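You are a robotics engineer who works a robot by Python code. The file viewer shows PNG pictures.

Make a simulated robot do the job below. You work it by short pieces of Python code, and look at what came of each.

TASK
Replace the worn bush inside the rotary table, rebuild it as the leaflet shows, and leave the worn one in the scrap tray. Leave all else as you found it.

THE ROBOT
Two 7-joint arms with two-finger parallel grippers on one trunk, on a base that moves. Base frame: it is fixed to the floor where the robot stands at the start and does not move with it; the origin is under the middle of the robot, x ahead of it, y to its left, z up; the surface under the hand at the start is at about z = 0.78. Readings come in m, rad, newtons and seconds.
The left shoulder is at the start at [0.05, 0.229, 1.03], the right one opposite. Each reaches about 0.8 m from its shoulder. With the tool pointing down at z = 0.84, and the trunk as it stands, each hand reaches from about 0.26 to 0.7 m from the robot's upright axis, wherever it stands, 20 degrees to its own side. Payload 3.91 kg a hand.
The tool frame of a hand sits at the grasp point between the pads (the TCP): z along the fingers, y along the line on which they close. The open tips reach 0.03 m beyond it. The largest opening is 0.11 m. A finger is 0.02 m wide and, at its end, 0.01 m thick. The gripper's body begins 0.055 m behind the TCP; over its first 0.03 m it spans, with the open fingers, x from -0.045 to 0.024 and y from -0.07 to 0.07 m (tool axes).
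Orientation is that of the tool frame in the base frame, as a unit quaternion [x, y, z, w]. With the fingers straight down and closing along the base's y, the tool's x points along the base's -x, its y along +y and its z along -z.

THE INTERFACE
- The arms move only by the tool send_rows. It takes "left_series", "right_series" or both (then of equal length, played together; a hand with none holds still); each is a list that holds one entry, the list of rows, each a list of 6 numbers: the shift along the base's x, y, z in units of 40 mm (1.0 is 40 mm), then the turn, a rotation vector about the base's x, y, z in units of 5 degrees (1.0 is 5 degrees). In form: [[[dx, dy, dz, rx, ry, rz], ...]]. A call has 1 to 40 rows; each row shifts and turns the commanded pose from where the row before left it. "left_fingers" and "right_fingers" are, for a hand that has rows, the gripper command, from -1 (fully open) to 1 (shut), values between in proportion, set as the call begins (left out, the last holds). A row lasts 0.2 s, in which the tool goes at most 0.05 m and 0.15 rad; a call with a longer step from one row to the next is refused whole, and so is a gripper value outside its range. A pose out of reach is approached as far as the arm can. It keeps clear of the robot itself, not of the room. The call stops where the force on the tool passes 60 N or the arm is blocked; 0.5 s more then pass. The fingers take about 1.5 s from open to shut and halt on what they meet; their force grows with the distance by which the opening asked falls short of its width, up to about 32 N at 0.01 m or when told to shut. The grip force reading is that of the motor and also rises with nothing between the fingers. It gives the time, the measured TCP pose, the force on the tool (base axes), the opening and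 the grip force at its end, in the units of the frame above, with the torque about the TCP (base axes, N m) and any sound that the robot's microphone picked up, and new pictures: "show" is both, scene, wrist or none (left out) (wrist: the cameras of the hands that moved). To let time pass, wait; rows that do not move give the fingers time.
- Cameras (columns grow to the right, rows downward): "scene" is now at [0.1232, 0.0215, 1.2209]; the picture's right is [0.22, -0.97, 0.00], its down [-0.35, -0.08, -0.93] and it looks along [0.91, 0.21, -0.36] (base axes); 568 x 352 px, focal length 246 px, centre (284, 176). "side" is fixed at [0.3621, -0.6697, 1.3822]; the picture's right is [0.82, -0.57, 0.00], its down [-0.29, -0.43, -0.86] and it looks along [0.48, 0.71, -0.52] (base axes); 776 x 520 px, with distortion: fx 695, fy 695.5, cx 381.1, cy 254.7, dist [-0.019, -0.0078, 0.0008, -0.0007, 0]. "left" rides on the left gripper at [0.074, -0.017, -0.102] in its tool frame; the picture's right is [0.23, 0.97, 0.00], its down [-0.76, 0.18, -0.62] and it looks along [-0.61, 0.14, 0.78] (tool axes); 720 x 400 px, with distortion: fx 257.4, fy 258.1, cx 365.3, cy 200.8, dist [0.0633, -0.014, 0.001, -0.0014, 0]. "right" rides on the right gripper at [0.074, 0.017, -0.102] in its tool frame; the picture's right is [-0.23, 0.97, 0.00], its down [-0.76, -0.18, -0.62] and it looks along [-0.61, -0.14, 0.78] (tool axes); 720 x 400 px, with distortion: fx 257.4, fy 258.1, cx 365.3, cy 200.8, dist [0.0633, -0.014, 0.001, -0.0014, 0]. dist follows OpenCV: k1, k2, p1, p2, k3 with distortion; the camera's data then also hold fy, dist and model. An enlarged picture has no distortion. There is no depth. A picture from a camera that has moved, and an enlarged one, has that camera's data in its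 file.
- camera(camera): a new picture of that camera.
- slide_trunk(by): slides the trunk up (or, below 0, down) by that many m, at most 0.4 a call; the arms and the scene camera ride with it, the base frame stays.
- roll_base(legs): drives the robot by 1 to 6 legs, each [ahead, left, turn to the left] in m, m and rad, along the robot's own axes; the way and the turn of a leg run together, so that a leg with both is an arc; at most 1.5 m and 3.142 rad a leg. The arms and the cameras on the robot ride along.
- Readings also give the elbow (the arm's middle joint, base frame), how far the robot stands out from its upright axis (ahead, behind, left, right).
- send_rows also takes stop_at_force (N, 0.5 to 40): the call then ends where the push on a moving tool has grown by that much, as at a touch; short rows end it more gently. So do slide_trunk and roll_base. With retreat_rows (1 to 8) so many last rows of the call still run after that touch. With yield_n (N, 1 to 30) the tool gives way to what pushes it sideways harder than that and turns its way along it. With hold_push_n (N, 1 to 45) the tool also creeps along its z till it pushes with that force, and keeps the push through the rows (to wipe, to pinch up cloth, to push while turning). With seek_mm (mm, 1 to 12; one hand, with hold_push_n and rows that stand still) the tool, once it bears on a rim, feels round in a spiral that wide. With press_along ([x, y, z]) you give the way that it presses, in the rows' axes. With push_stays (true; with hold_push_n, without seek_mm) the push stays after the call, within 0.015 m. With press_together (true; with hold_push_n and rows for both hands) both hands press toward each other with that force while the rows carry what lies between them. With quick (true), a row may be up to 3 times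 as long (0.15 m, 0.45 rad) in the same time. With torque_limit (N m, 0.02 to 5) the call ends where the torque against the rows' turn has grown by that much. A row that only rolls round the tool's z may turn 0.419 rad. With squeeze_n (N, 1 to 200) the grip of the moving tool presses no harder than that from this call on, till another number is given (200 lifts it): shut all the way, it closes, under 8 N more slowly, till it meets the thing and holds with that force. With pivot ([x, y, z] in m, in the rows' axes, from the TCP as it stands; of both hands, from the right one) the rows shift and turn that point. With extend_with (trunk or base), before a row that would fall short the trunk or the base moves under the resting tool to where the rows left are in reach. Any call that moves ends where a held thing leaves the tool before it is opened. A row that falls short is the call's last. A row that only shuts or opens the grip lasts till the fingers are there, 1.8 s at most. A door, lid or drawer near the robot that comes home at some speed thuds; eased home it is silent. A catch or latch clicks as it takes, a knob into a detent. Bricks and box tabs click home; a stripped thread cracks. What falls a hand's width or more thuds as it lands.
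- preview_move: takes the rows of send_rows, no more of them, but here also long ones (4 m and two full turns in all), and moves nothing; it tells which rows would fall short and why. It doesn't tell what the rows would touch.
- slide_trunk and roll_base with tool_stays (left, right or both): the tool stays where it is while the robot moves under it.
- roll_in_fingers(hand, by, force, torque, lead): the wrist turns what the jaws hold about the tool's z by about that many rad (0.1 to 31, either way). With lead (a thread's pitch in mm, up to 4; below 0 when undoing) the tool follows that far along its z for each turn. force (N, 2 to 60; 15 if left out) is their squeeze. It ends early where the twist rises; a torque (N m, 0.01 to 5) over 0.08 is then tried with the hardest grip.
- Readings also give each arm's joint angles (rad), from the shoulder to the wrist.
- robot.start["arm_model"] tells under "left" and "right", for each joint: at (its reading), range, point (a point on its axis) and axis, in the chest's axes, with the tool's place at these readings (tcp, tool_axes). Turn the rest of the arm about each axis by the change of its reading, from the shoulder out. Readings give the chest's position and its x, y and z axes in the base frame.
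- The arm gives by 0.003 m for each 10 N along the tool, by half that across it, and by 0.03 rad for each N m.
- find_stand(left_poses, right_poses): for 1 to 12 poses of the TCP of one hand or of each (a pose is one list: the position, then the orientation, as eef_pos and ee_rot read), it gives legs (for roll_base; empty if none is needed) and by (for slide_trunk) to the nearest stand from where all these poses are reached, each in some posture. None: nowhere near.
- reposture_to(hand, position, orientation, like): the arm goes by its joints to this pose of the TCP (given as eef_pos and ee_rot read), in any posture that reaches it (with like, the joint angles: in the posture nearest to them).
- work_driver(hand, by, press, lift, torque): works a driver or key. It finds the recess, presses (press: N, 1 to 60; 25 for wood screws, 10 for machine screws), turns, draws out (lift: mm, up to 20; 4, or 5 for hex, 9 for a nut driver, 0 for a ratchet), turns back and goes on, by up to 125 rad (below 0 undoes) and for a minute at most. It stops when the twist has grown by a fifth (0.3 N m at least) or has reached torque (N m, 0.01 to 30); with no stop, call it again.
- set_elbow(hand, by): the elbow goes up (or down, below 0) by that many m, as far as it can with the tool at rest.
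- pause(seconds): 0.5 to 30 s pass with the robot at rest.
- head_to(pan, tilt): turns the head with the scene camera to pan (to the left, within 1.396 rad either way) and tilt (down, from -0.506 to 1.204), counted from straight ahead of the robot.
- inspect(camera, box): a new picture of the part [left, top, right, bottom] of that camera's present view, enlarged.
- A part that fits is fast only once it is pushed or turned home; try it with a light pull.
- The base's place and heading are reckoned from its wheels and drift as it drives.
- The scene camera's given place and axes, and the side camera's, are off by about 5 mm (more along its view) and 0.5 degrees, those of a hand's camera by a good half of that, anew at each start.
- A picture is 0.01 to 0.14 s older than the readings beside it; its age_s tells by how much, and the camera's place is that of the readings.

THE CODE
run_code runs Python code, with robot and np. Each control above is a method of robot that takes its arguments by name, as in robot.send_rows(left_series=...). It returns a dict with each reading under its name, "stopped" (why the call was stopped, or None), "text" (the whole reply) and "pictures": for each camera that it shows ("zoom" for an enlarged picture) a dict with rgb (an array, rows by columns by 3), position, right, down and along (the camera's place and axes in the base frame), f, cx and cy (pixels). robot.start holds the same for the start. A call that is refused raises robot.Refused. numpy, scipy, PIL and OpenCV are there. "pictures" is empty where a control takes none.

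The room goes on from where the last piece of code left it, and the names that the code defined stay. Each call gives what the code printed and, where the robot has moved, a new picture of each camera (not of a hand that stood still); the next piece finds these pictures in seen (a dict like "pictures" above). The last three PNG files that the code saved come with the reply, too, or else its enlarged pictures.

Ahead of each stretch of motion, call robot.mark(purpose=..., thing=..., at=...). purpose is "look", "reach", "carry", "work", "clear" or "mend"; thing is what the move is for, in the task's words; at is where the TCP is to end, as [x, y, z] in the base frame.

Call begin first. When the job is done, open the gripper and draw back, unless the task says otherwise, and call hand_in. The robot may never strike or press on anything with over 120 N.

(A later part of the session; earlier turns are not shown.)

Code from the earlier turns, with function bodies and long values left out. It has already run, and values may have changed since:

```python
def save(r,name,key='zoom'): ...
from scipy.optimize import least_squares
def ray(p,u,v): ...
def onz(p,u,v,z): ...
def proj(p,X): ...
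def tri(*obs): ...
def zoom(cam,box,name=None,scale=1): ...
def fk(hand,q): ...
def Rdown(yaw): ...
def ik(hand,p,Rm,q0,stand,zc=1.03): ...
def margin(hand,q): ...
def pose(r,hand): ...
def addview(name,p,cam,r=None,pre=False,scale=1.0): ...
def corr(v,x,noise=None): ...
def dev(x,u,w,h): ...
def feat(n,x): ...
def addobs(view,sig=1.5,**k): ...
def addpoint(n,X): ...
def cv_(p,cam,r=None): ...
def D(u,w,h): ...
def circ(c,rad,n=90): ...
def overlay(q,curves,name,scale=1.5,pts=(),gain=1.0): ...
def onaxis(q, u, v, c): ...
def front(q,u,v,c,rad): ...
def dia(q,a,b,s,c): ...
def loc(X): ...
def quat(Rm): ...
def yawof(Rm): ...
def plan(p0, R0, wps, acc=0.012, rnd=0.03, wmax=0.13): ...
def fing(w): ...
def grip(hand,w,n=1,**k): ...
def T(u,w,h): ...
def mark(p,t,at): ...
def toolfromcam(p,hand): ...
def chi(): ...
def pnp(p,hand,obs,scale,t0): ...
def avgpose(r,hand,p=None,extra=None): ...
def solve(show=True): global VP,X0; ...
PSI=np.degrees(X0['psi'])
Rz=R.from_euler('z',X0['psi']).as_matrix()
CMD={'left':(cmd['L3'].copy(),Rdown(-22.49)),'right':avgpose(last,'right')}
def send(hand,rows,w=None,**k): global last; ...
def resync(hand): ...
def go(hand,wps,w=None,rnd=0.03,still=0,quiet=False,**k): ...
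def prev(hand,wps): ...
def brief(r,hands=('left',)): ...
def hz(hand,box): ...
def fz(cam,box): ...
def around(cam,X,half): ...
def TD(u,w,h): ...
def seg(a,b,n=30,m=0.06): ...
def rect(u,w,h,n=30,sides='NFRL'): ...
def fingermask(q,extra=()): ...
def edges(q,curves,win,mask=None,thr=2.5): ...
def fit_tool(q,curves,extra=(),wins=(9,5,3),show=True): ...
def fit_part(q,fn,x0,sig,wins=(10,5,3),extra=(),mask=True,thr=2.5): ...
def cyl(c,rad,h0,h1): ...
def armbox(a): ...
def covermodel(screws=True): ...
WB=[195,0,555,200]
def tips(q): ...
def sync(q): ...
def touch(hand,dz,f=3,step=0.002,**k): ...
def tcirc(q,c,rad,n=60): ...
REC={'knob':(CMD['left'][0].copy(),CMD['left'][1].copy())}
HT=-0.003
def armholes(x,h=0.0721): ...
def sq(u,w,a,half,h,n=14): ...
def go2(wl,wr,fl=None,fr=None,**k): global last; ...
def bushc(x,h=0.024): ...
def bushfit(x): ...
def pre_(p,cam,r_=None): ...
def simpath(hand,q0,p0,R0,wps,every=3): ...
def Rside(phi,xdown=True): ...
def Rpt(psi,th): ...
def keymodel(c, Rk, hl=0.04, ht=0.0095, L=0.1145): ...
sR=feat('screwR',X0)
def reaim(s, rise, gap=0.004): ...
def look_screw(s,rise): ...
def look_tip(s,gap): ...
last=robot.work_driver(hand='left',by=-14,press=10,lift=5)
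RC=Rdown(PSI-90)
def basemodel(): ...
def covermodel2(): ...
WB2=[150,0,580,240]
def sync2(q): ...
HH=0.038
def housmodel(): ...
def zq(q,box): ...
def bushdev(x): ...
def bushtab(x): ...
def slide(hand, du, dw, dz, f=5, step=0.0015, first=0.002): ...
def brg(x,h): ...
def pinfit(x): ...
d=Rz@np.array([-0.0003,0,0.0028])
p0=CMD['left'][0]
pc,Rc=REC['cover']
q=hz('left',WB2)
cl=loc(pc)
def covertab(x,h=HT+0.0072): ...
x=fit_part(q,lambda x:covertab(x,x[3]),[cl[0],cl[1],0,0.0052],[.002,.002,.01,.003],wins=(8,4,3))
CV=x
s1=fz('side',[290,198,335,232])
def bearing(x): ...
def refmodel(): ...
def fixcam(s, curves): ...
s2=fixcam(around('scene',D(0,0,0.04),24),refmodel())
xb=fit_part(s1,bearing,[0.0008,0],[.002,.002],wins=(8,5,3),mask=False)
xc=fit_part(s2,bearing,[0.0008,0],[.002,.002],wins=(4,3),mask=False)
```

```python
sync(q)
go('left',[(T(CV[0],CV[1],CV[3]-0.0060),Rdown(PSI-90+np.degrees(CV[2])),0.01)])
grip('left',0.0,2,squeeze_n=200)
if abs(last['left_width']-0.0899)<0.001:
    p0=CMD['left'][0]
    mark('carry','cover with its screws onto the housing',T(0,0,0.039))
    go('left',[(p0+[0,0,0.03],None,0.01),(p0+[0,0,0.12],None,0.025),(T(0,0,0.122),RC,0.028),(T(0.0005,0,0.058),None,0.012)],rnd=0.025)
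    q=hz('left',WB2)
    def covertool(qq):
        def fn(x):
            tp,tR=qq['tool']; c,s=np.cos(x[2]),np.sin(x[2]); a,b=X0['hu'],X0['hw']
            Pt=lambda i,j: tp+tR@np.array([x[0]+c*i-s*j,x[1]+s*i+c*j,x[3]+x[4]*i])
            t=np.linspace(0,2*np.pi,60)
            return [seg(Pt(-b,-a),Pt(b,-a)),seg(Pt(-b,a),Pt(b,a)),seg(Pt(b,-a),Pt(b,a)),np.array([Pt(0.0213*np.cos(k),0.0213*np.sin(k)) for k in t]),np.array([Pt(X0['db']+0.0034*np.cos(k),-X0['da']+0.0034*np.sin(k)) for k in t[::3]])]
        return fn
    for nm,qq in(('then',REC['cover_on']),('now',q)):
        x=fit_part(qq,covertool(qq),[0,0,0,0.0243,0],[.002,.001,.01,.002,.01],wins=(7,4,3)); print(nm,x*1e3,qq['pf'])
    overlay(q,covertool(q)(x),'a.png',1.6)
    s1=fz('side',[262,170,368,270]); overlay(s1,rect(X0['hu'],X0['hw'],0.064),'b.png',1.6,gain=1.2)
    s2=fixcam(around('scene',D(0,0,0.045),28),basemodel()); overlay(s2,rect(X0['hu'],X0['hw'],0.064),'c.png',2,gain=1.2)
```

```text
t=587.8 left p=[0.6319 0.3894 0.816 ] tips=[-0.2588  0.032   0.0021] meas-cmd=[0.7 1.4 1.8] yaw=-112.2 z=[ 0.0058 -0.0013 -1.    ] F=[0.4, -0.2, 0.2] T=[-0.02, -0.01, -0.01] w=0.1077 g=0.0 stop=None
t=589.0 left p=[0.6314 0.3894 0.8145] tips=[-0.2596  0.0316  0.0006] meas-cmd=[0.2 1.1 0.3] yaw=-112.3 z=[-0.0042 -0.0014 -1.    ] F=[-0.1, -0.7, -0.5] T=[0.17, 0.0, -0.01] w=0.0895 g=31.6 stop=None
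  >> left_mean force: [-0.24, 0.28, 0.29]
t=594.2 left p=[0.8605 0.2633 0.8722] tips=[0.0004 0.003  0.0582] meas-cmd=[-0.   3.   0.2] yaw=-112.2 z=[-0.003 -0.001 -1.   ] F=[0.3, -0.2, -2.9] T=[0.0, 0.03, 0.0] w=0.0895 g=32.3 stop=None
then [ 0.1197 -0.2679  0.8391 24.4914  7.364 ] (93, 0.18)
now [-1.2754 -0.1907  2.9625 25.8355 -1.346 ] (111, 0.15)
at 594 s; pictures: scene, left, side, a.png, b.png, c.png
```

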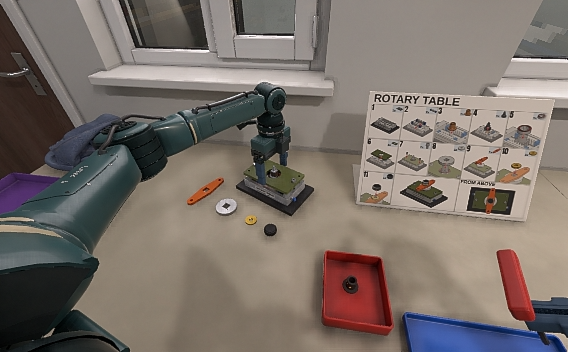

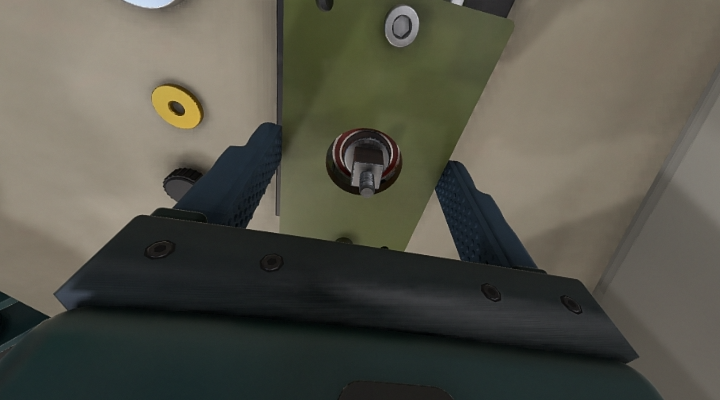

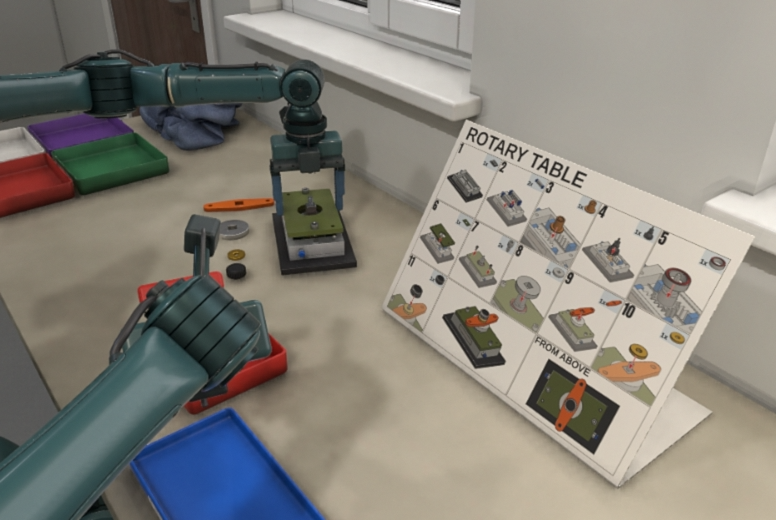

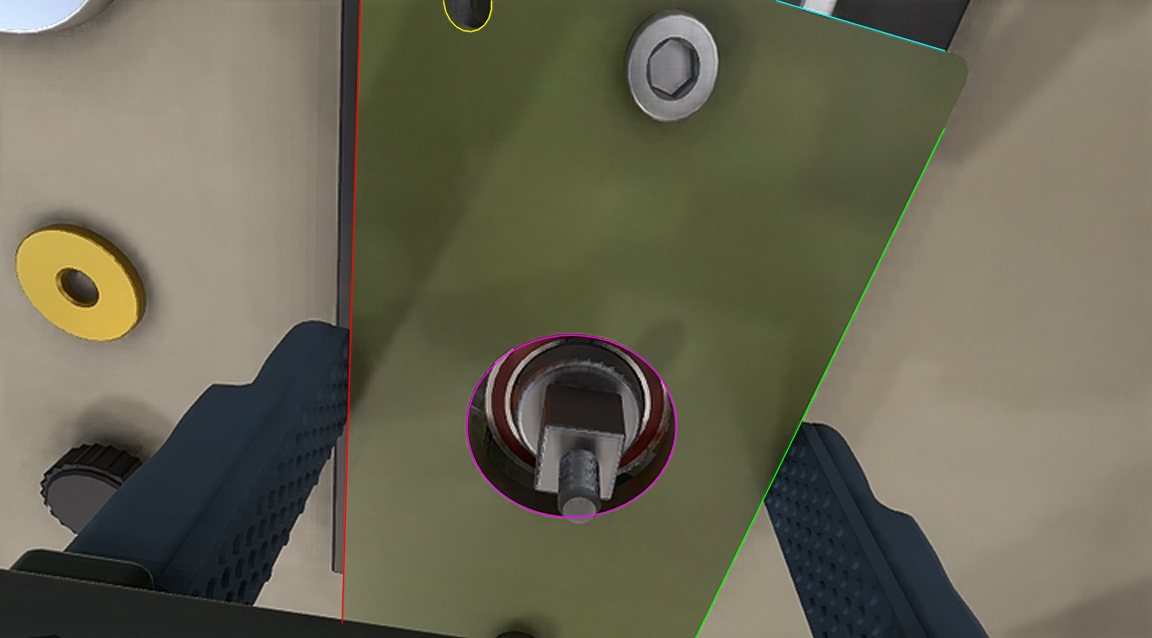

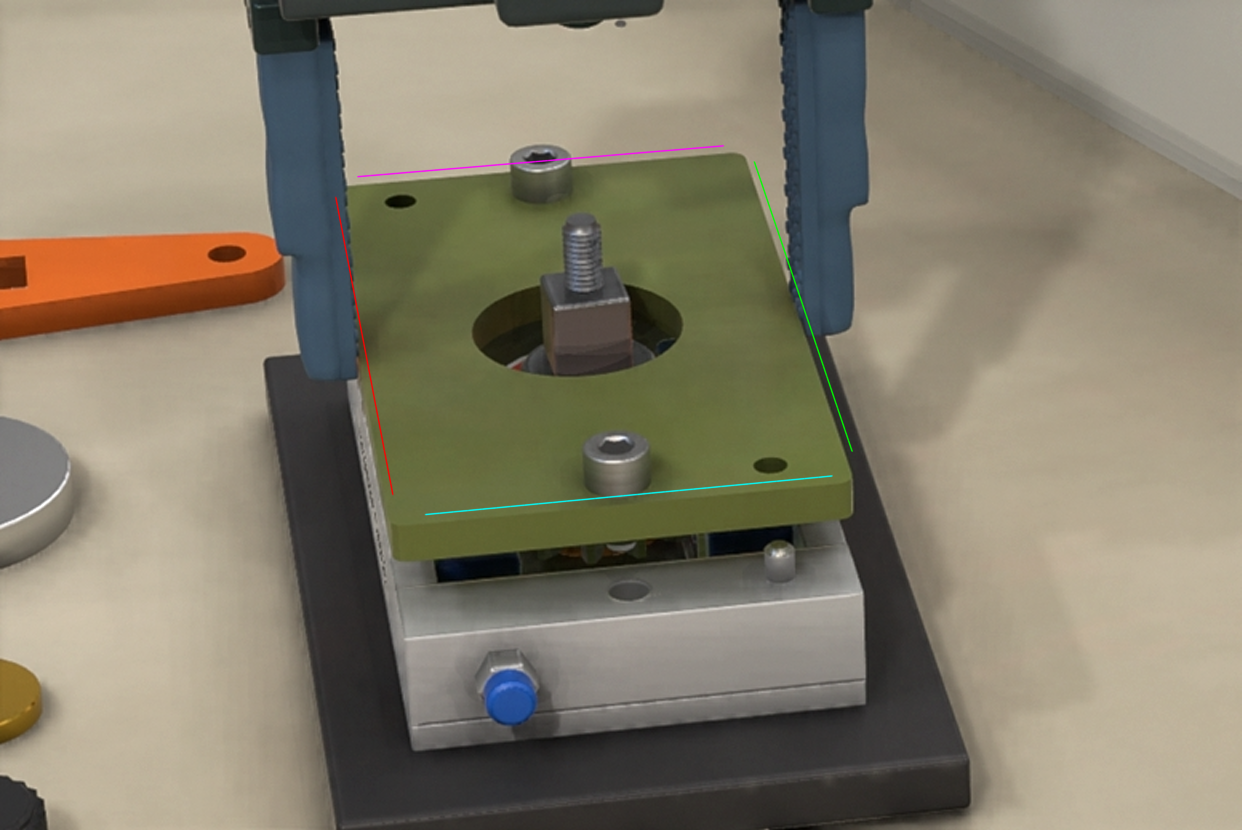

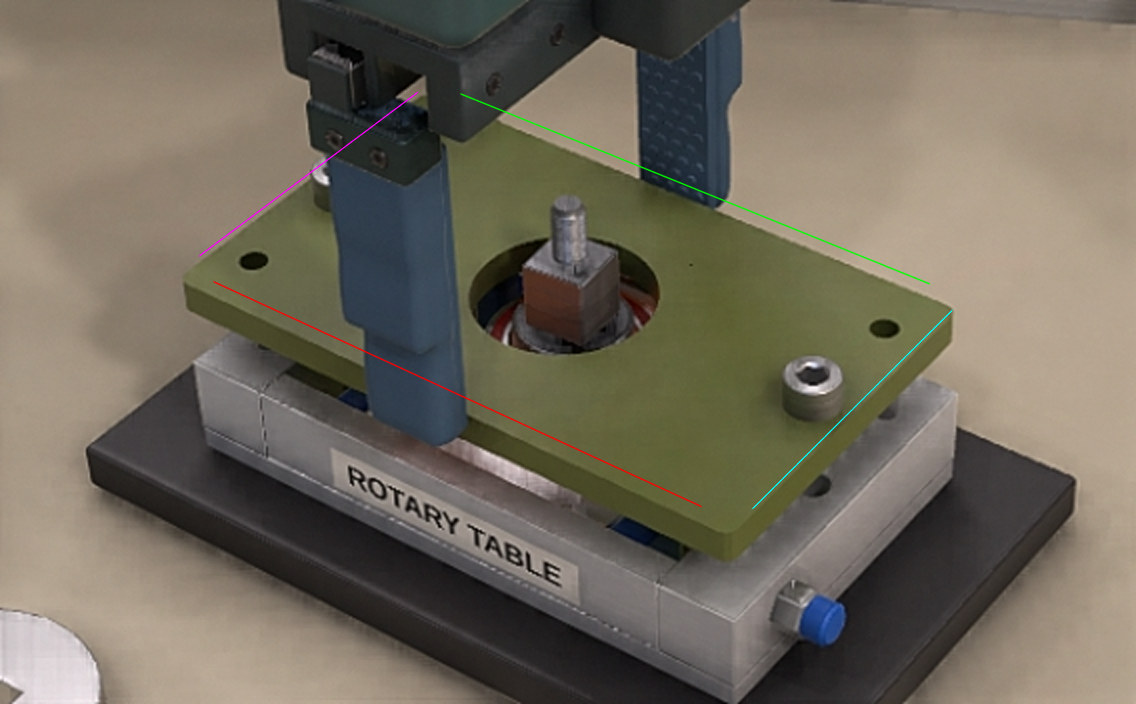

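```python
def fit_multi(qs,fn,x0,sig,wins=(9,5,3),masks=None):
    x0=np.array(x0,float); sig=np.array(sig,float); x=x0.copy()
    for win in wins:
        Es=[edges(q,fn(x),win,None if masks is None else masks[i]) for i,q in enumerate(qs)]
        def dd(x):
            c=fn(x); return np.concatenate([((proj(q,np.array([c[e[0]][e[1]] for e in E]))-np.array([e[2] for e in E]))*np.array([e[3] for e in E])).sum(1) for q,E in zip(qs,Es)])
        def res(x):
            d=dd(x)/0.7; return np.r_[np.sign(d)*np.sqrt(np.log1p(d*d)),(x-x0)/sig]
        x=least_squares(res,x,x_scale=sig).x
    print('n',[len(E) for E in Es],'mean|d|',np.round(np.mean(np.minimum(abs(dd(x)),2)),2)); return x
def coverdev(x):
    c=covertab(x,x[3]); return [c[1],c[3]]+c[4:]
def measure_cover(h0):
    s1=fz('side',[262,170,368,270]); s2=fixcam(around('scene',D(0,0,0.045),28),rect(X0['hu'],X0['hw'],X0['hp'],sides='NR')+rect(X0['pu'],X0['pw'],X0['hp']-.0005,sides='FL'))
    x=fit_multi([s1,s2],coverdev,[0,0.001,0,h0],[.002,.002,.01,.003]); print('cover u,w,yaw(mrad),top',x*1e3)
    overlay(s1,coverdev(x),'b.png',1.6,gain=1.2); overlay(s2,coverdev(x),'c.png',2,gain=1.2); return x
xc=measure_cover(0.0625)
q=fit_tool(q,[circ(D(0.0009,0,0.0862),0.003,40)]+sq(0.0009,0,np.radians(3),0.0078,0.0708)[:]+rect(X0['pu']+.0002,X0['pw']+.0002,X0['hp']-.0008,sides='N'),wins=(9,5,3))
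tp,tR=q['tool']; print('cover by hand cam',loc(tp+tR@[x[0],x[1],x[3]])*1e3,yawof(tR)-PSI+90-np.degrees(x[2]))
```

```text
n [155, 149] mean|d| 0.41
cover u,w,yaw(mrad),top [-0.9252  0.5216  0.3548 61.8049]
fit: tips=[-0.9256  2.889  58.7421] yaw=-112.25 zaxis(dev)=[-0.0034 -0.0022 -1.    ] n=108 med=0.23px true-cmd=[-1.4256  2.889   0.7421]
cover by hand cam [-1.0961  1.6221 62.9101] 0.10697542692281814
at 594 s; pictures: b.png, c.png
```

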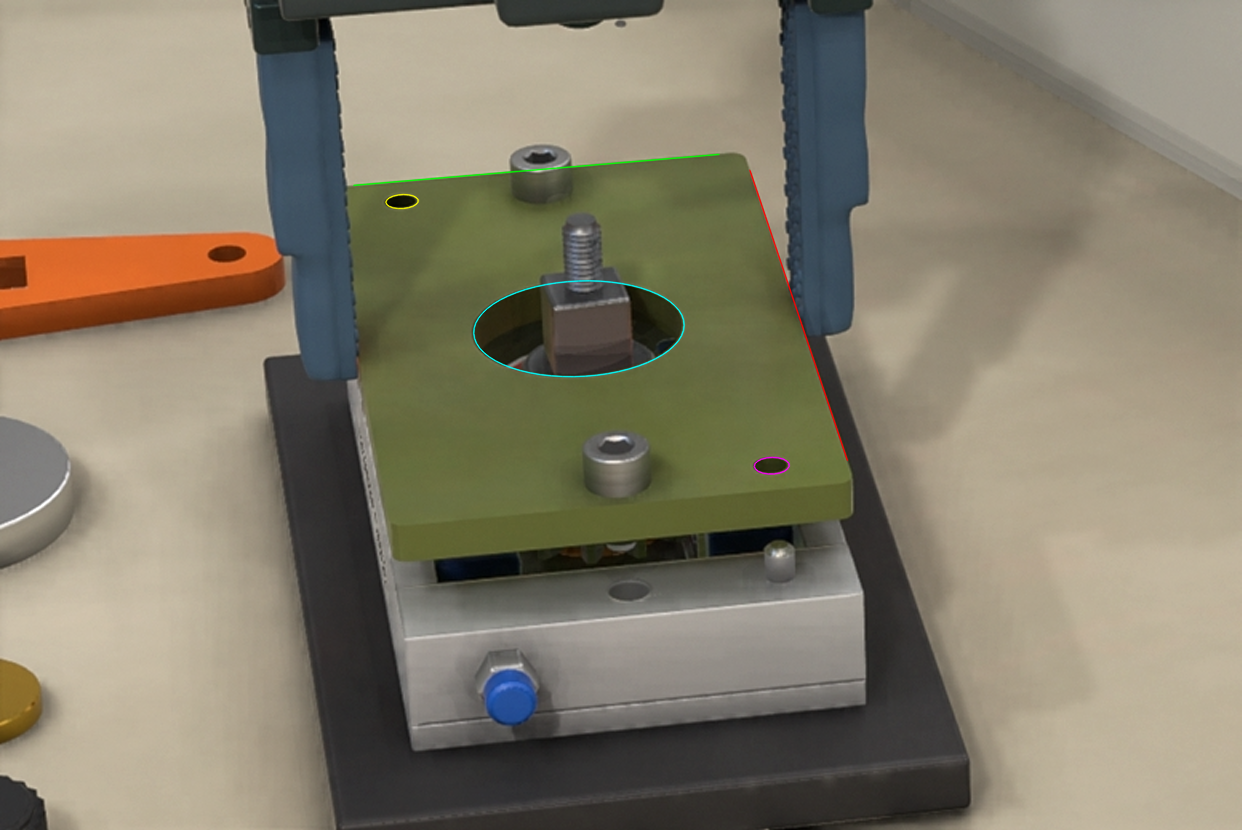

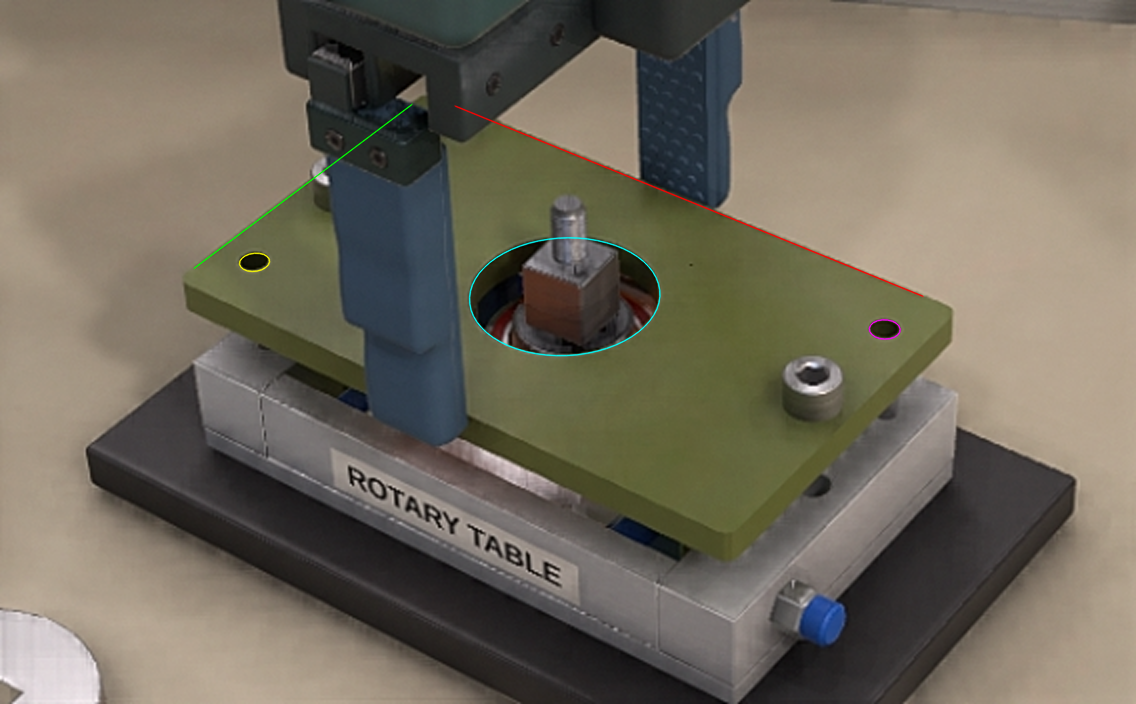

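```python
d=Rz@np.array([0.0013,-0.0003,-0.0035])
send('left',[np.r_[d/0.04*0.5,0,0,0]]*2); brief(last)
xc=measure_cover(0.0583)
```

```text
t=594.8 left p=[0.8615 0.261  0.8677] tips=[0.0022 0.0012 0.0537] meas-cmd=[ 0.4  1.6 -0.8] yaw=-112.2 z=[-0.0023 -0.0018 -1.    ] F=[-0.2, 0.9, -2.8] T=[-0.02, 0.01, 0.0] w=0.0895 g=31.6 stop=None
n [156, 146] mean|d| 0.45
cover u,w,yaw(mrad),top [ 0.6029 -0.8933  0.8957 58.0551]
at 595 s; pictures: scene, left, side, b.png, c.png
```

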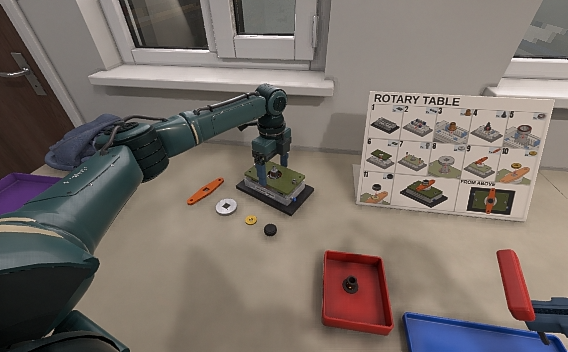

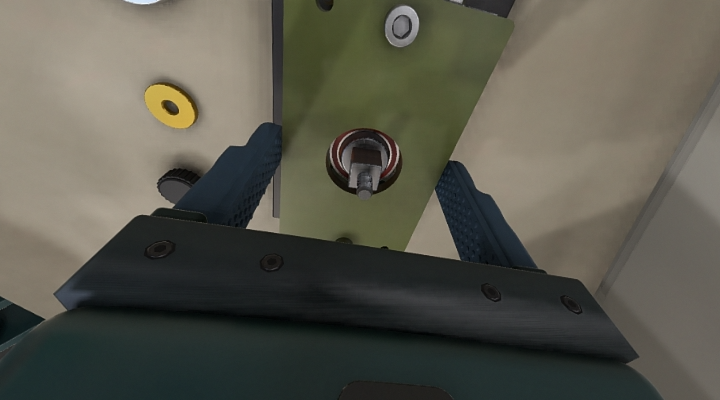

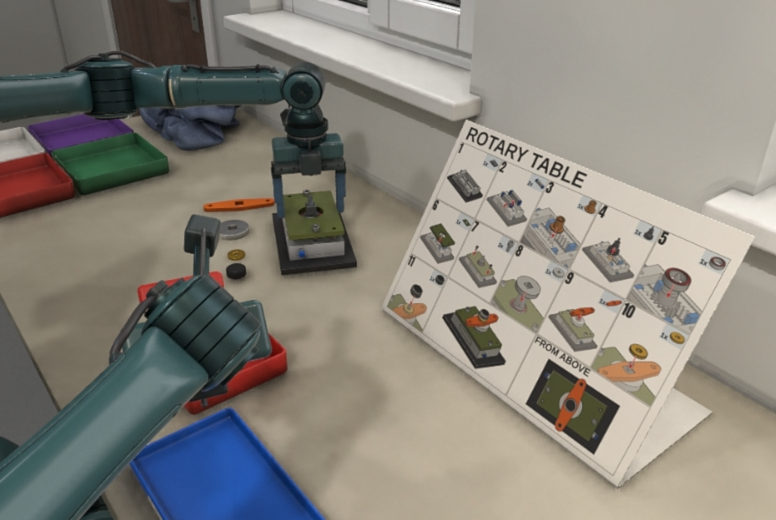

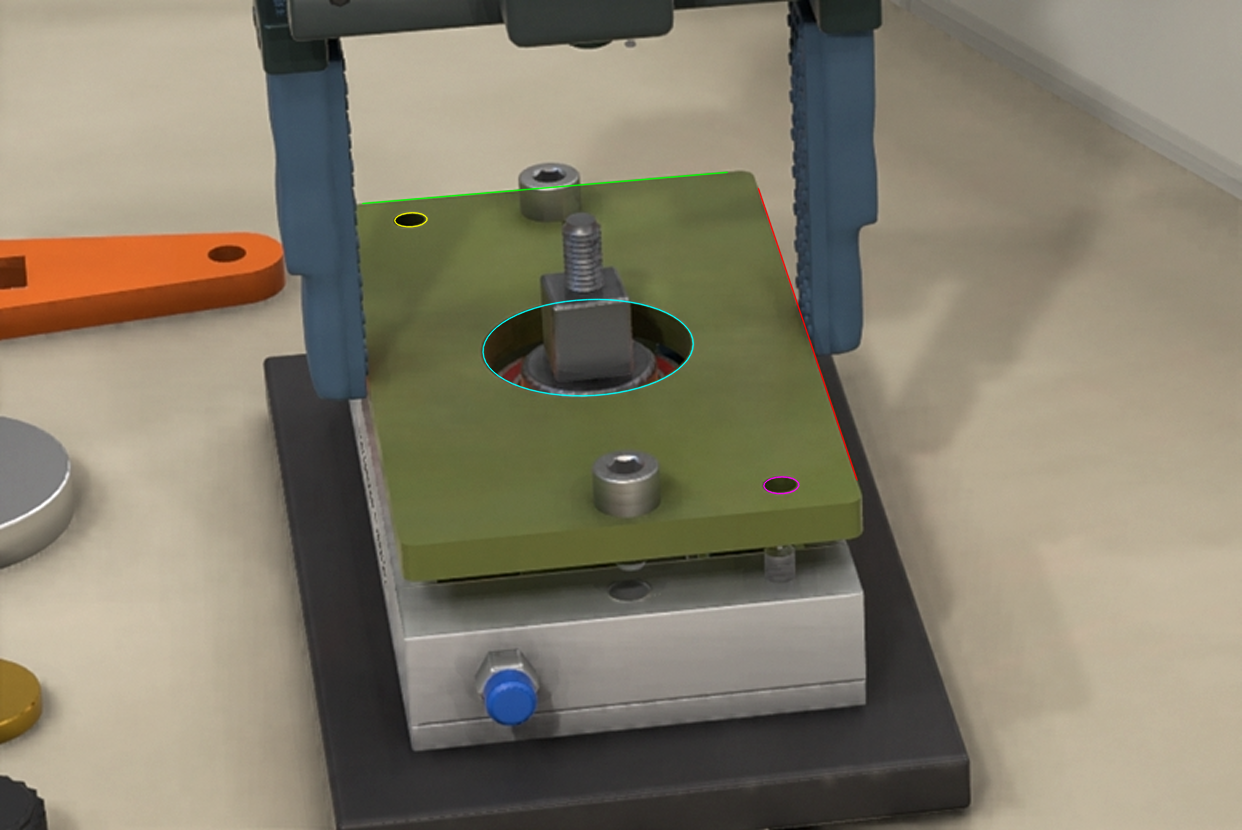

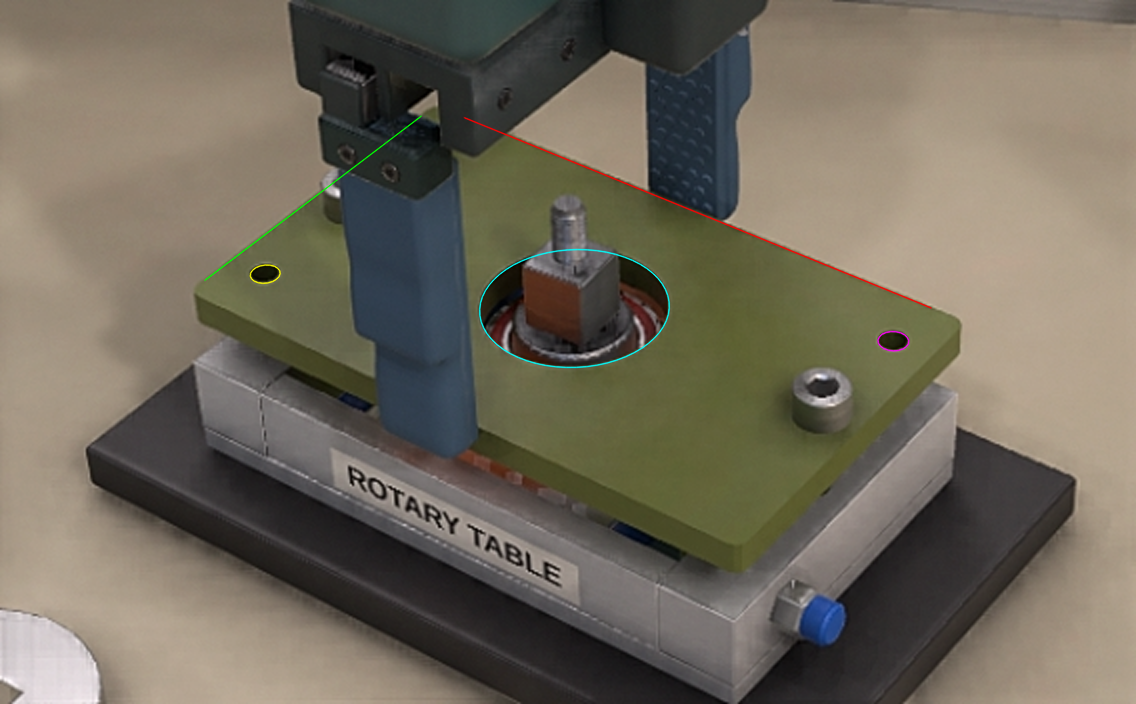

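```python
slide('left',0.0,0.0003,0.0165,f=7,step=0.001,first=0.0008)
xc=measure_cover(0.0455)
```

```text
t=598.7 left p=[0.8605 0.2611 0.8552] tips=[0.0012 0.0009 0.0413] meas-cmd=[0. 0. 0.] yaw=-112.3 z=[-0.005  -0.0005 -1.    ] F=[-0.5, 1.0, -1.9] T=[0.05, 0.05, -0.02] w=0.0895 g=32.0 stop=stopped in row 17 (left hand): the force on the tool changed by as much as was asked; the commanded pose now lies on the row's line, as far along as the tool got
  >> stopped in row 17 (left hand): the force on the tool changed by as much as was asked; the commanded pose now lies on the row's line, as far along as the tool got
n [142, 137] mean|d| 0.56
cover u,w,yaw(mrad),top [ 0.7525  0.1663  0.3381 45.2524]
at 599 s; pictures: scene, left, side, b.png, c.png
```

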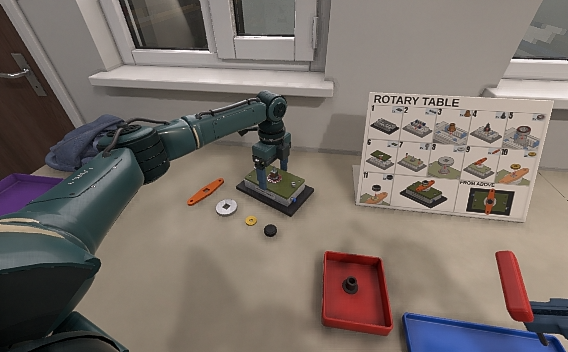

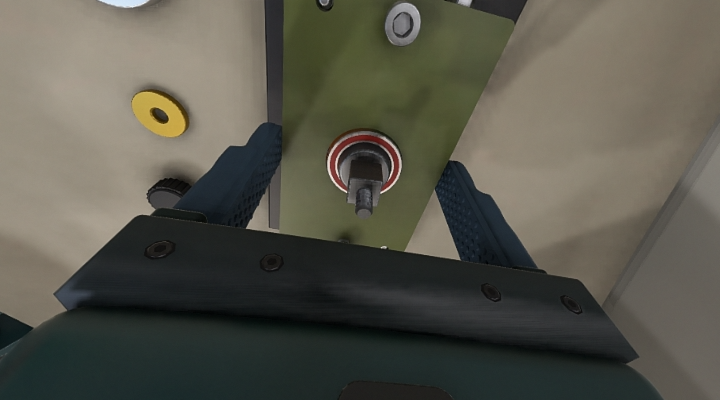

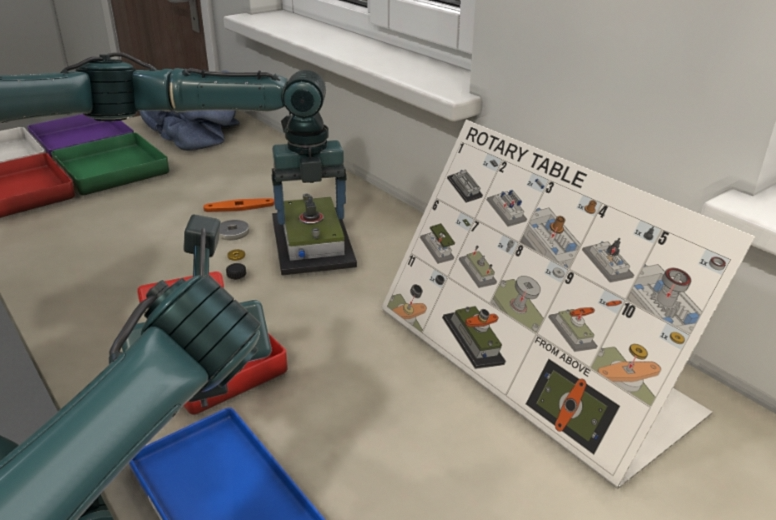

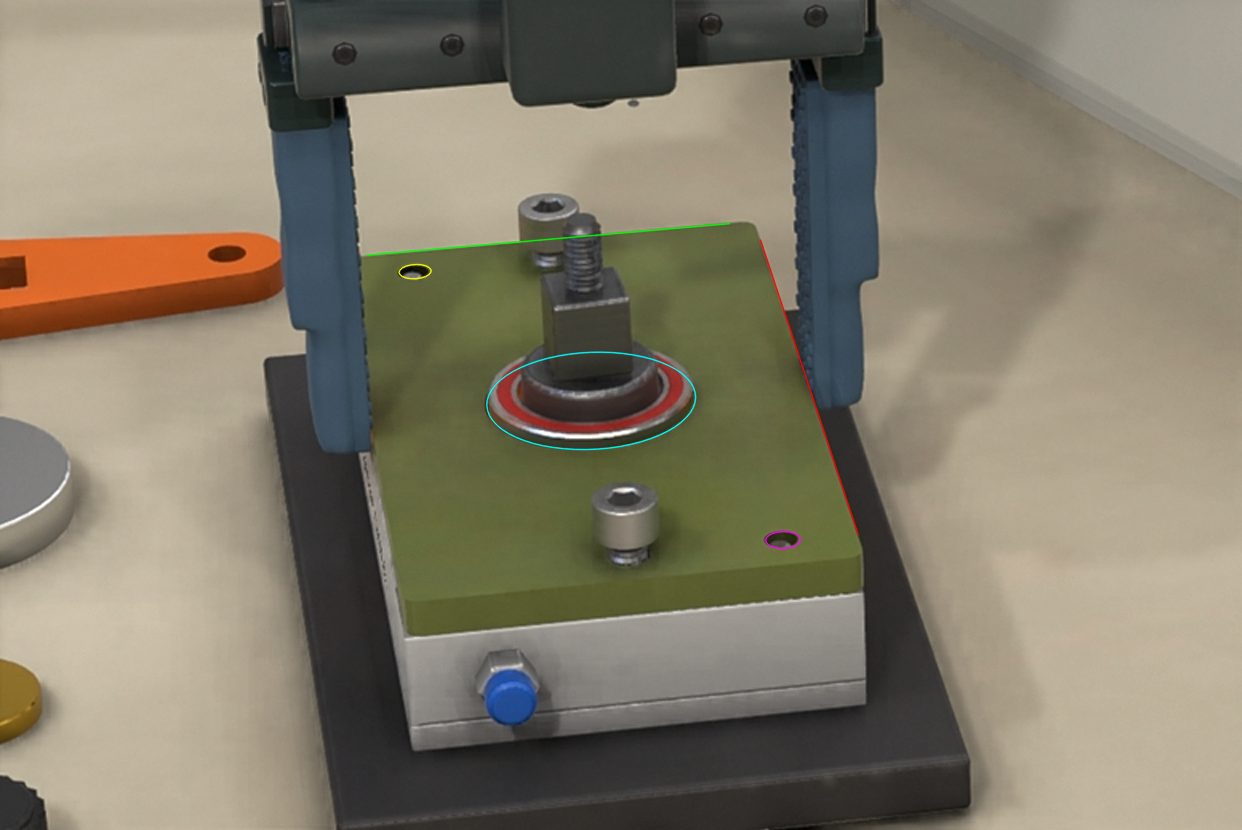

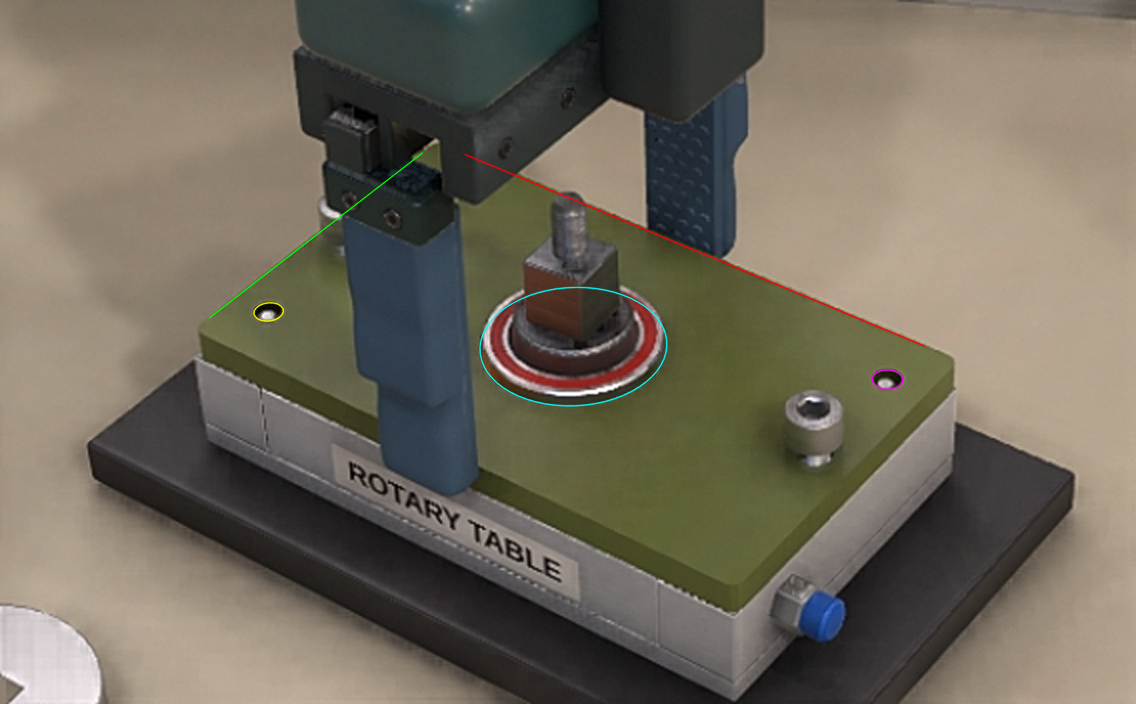

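```python
mark('work','press the cover home',T(0,0,0.041))
d=Rz@np.array([-0.0005,0,-0.0005])
send('left',[np.r_[d/0.04,0,0,0],[0,0,-0.06,0,0,0],np.zeros(6),np.zeros(6)]); brief(last)
xc=measure_cover(0.0452)
```

```text
t=599.6 left p=[0.8608 0.2615 0.8548] tips=[0.0012 0.0014 0.0409] meas-cmd=[0.6 0.5 2.5] yaw=-112.3 z=[-0.0071  0.0002 -1.    ] F=[0.0, 0.4, 2.9] T=[0.09, 0.18, -0.06] w=0.0895 g=31.6 stop=None
  >> left_mean force: [0.49, 0.33, 3.25]
n [144, 139] mean|d| 0.54
cover u,w,yaw(mrad),top [ 0.7492  0.192  -0.3733 45.0431]
at 600 s; pictures: scene, side, b.png, c.png
```

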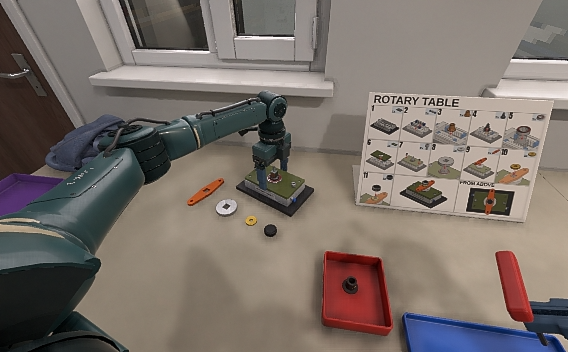

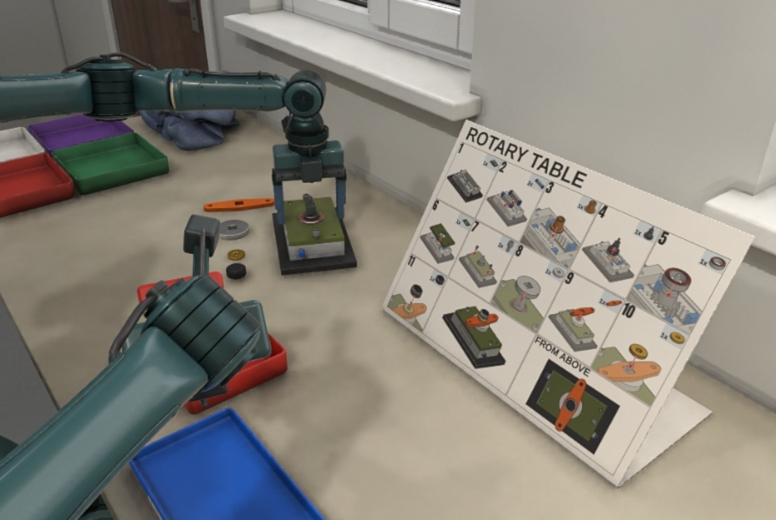

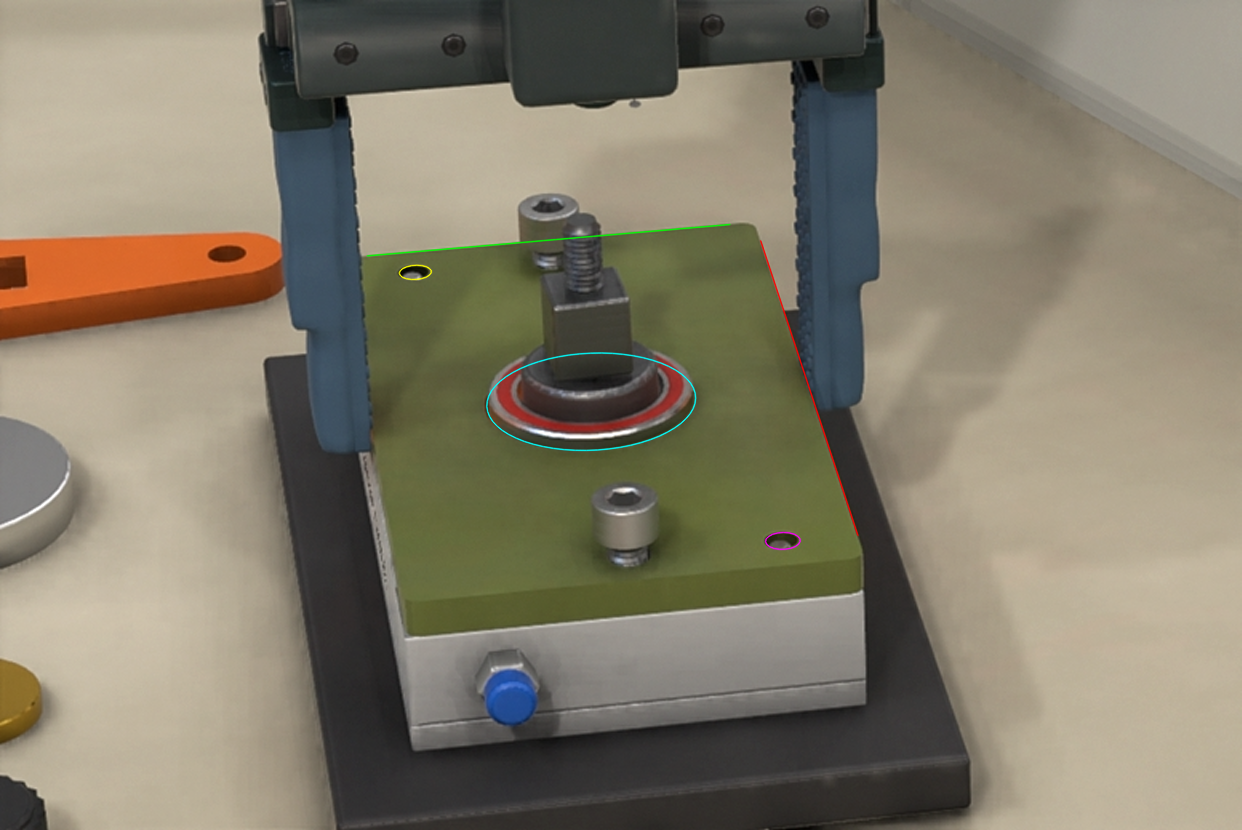

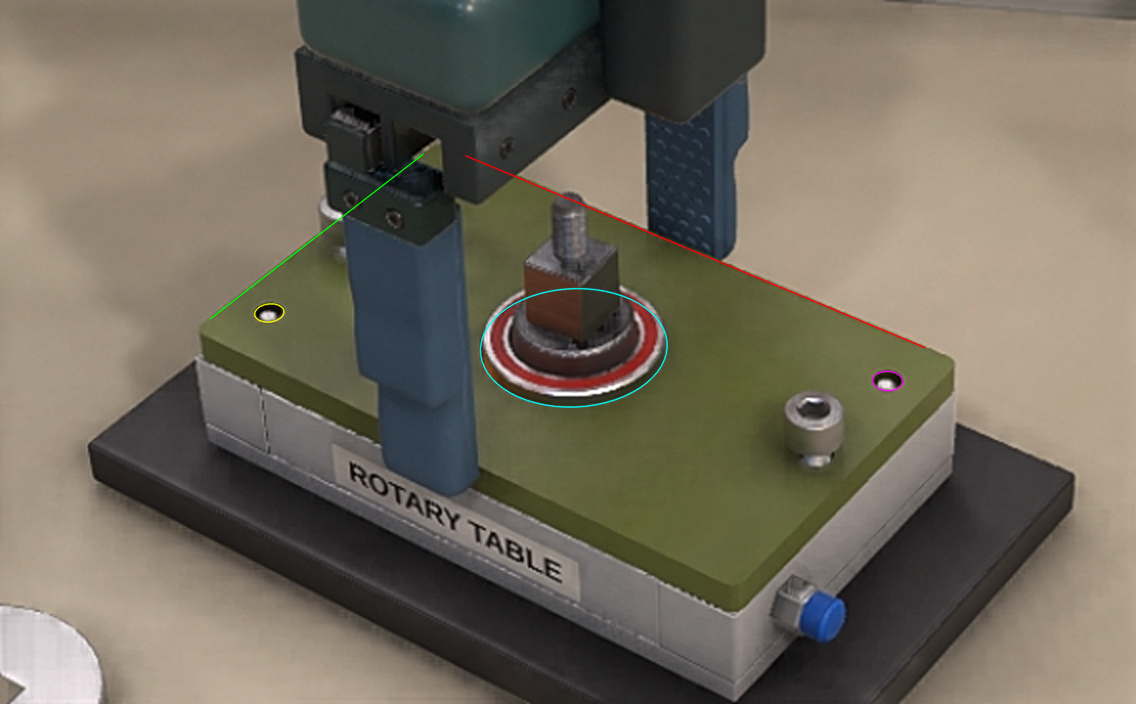

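```python
d=Rz@np.array([-0.0004,0,0.0027])
send('left',[np.r_[d/0.04,0,0,0],np.zeros(6)])
mark('clear','cover',T(0,0,0.12))
send('left',[np.zeros(6)],w=0.108); brief(last)
LH,RLH=REC['ho_l2']; RH,RRH=REC['ho_r2']; p0=CMD['left'][0]
go('left',[(p0+[0,0,0.075],None,0.025)],quiet=True)
xc=measure_cover(0.0452)
s1=around('side',sR+[0,0,0.008],18); overlay(s1,[circ(sR+[0,0,h],0.0064) for h in(0,0.005,0.01)],'a.png',1.2)
```

```text
t=600.7 left p=[0.8611 0.2618 0.8551] tips=[0.0016 0.0019 0.0411] meas-cmd=[1.2 1.  0.1] yaw=-112.2 z=[-0.0015  0.0014 -1.    ] F=[0.8, 0.0, 0.4] T=[-0.01, 0.02, 0.0] w=0.1075 g=0.1 stop=None
  >> left_mean force: [-0.25, 0.11, 0.17]
n [140, 136] mean|d| 0.46
cover u,w,yaw(mrad),top [ 0.7043  0.1132 -0.4426 45.0988]
at 602 s; pictures: scene, left, side, b.png, c.png, a.png
```

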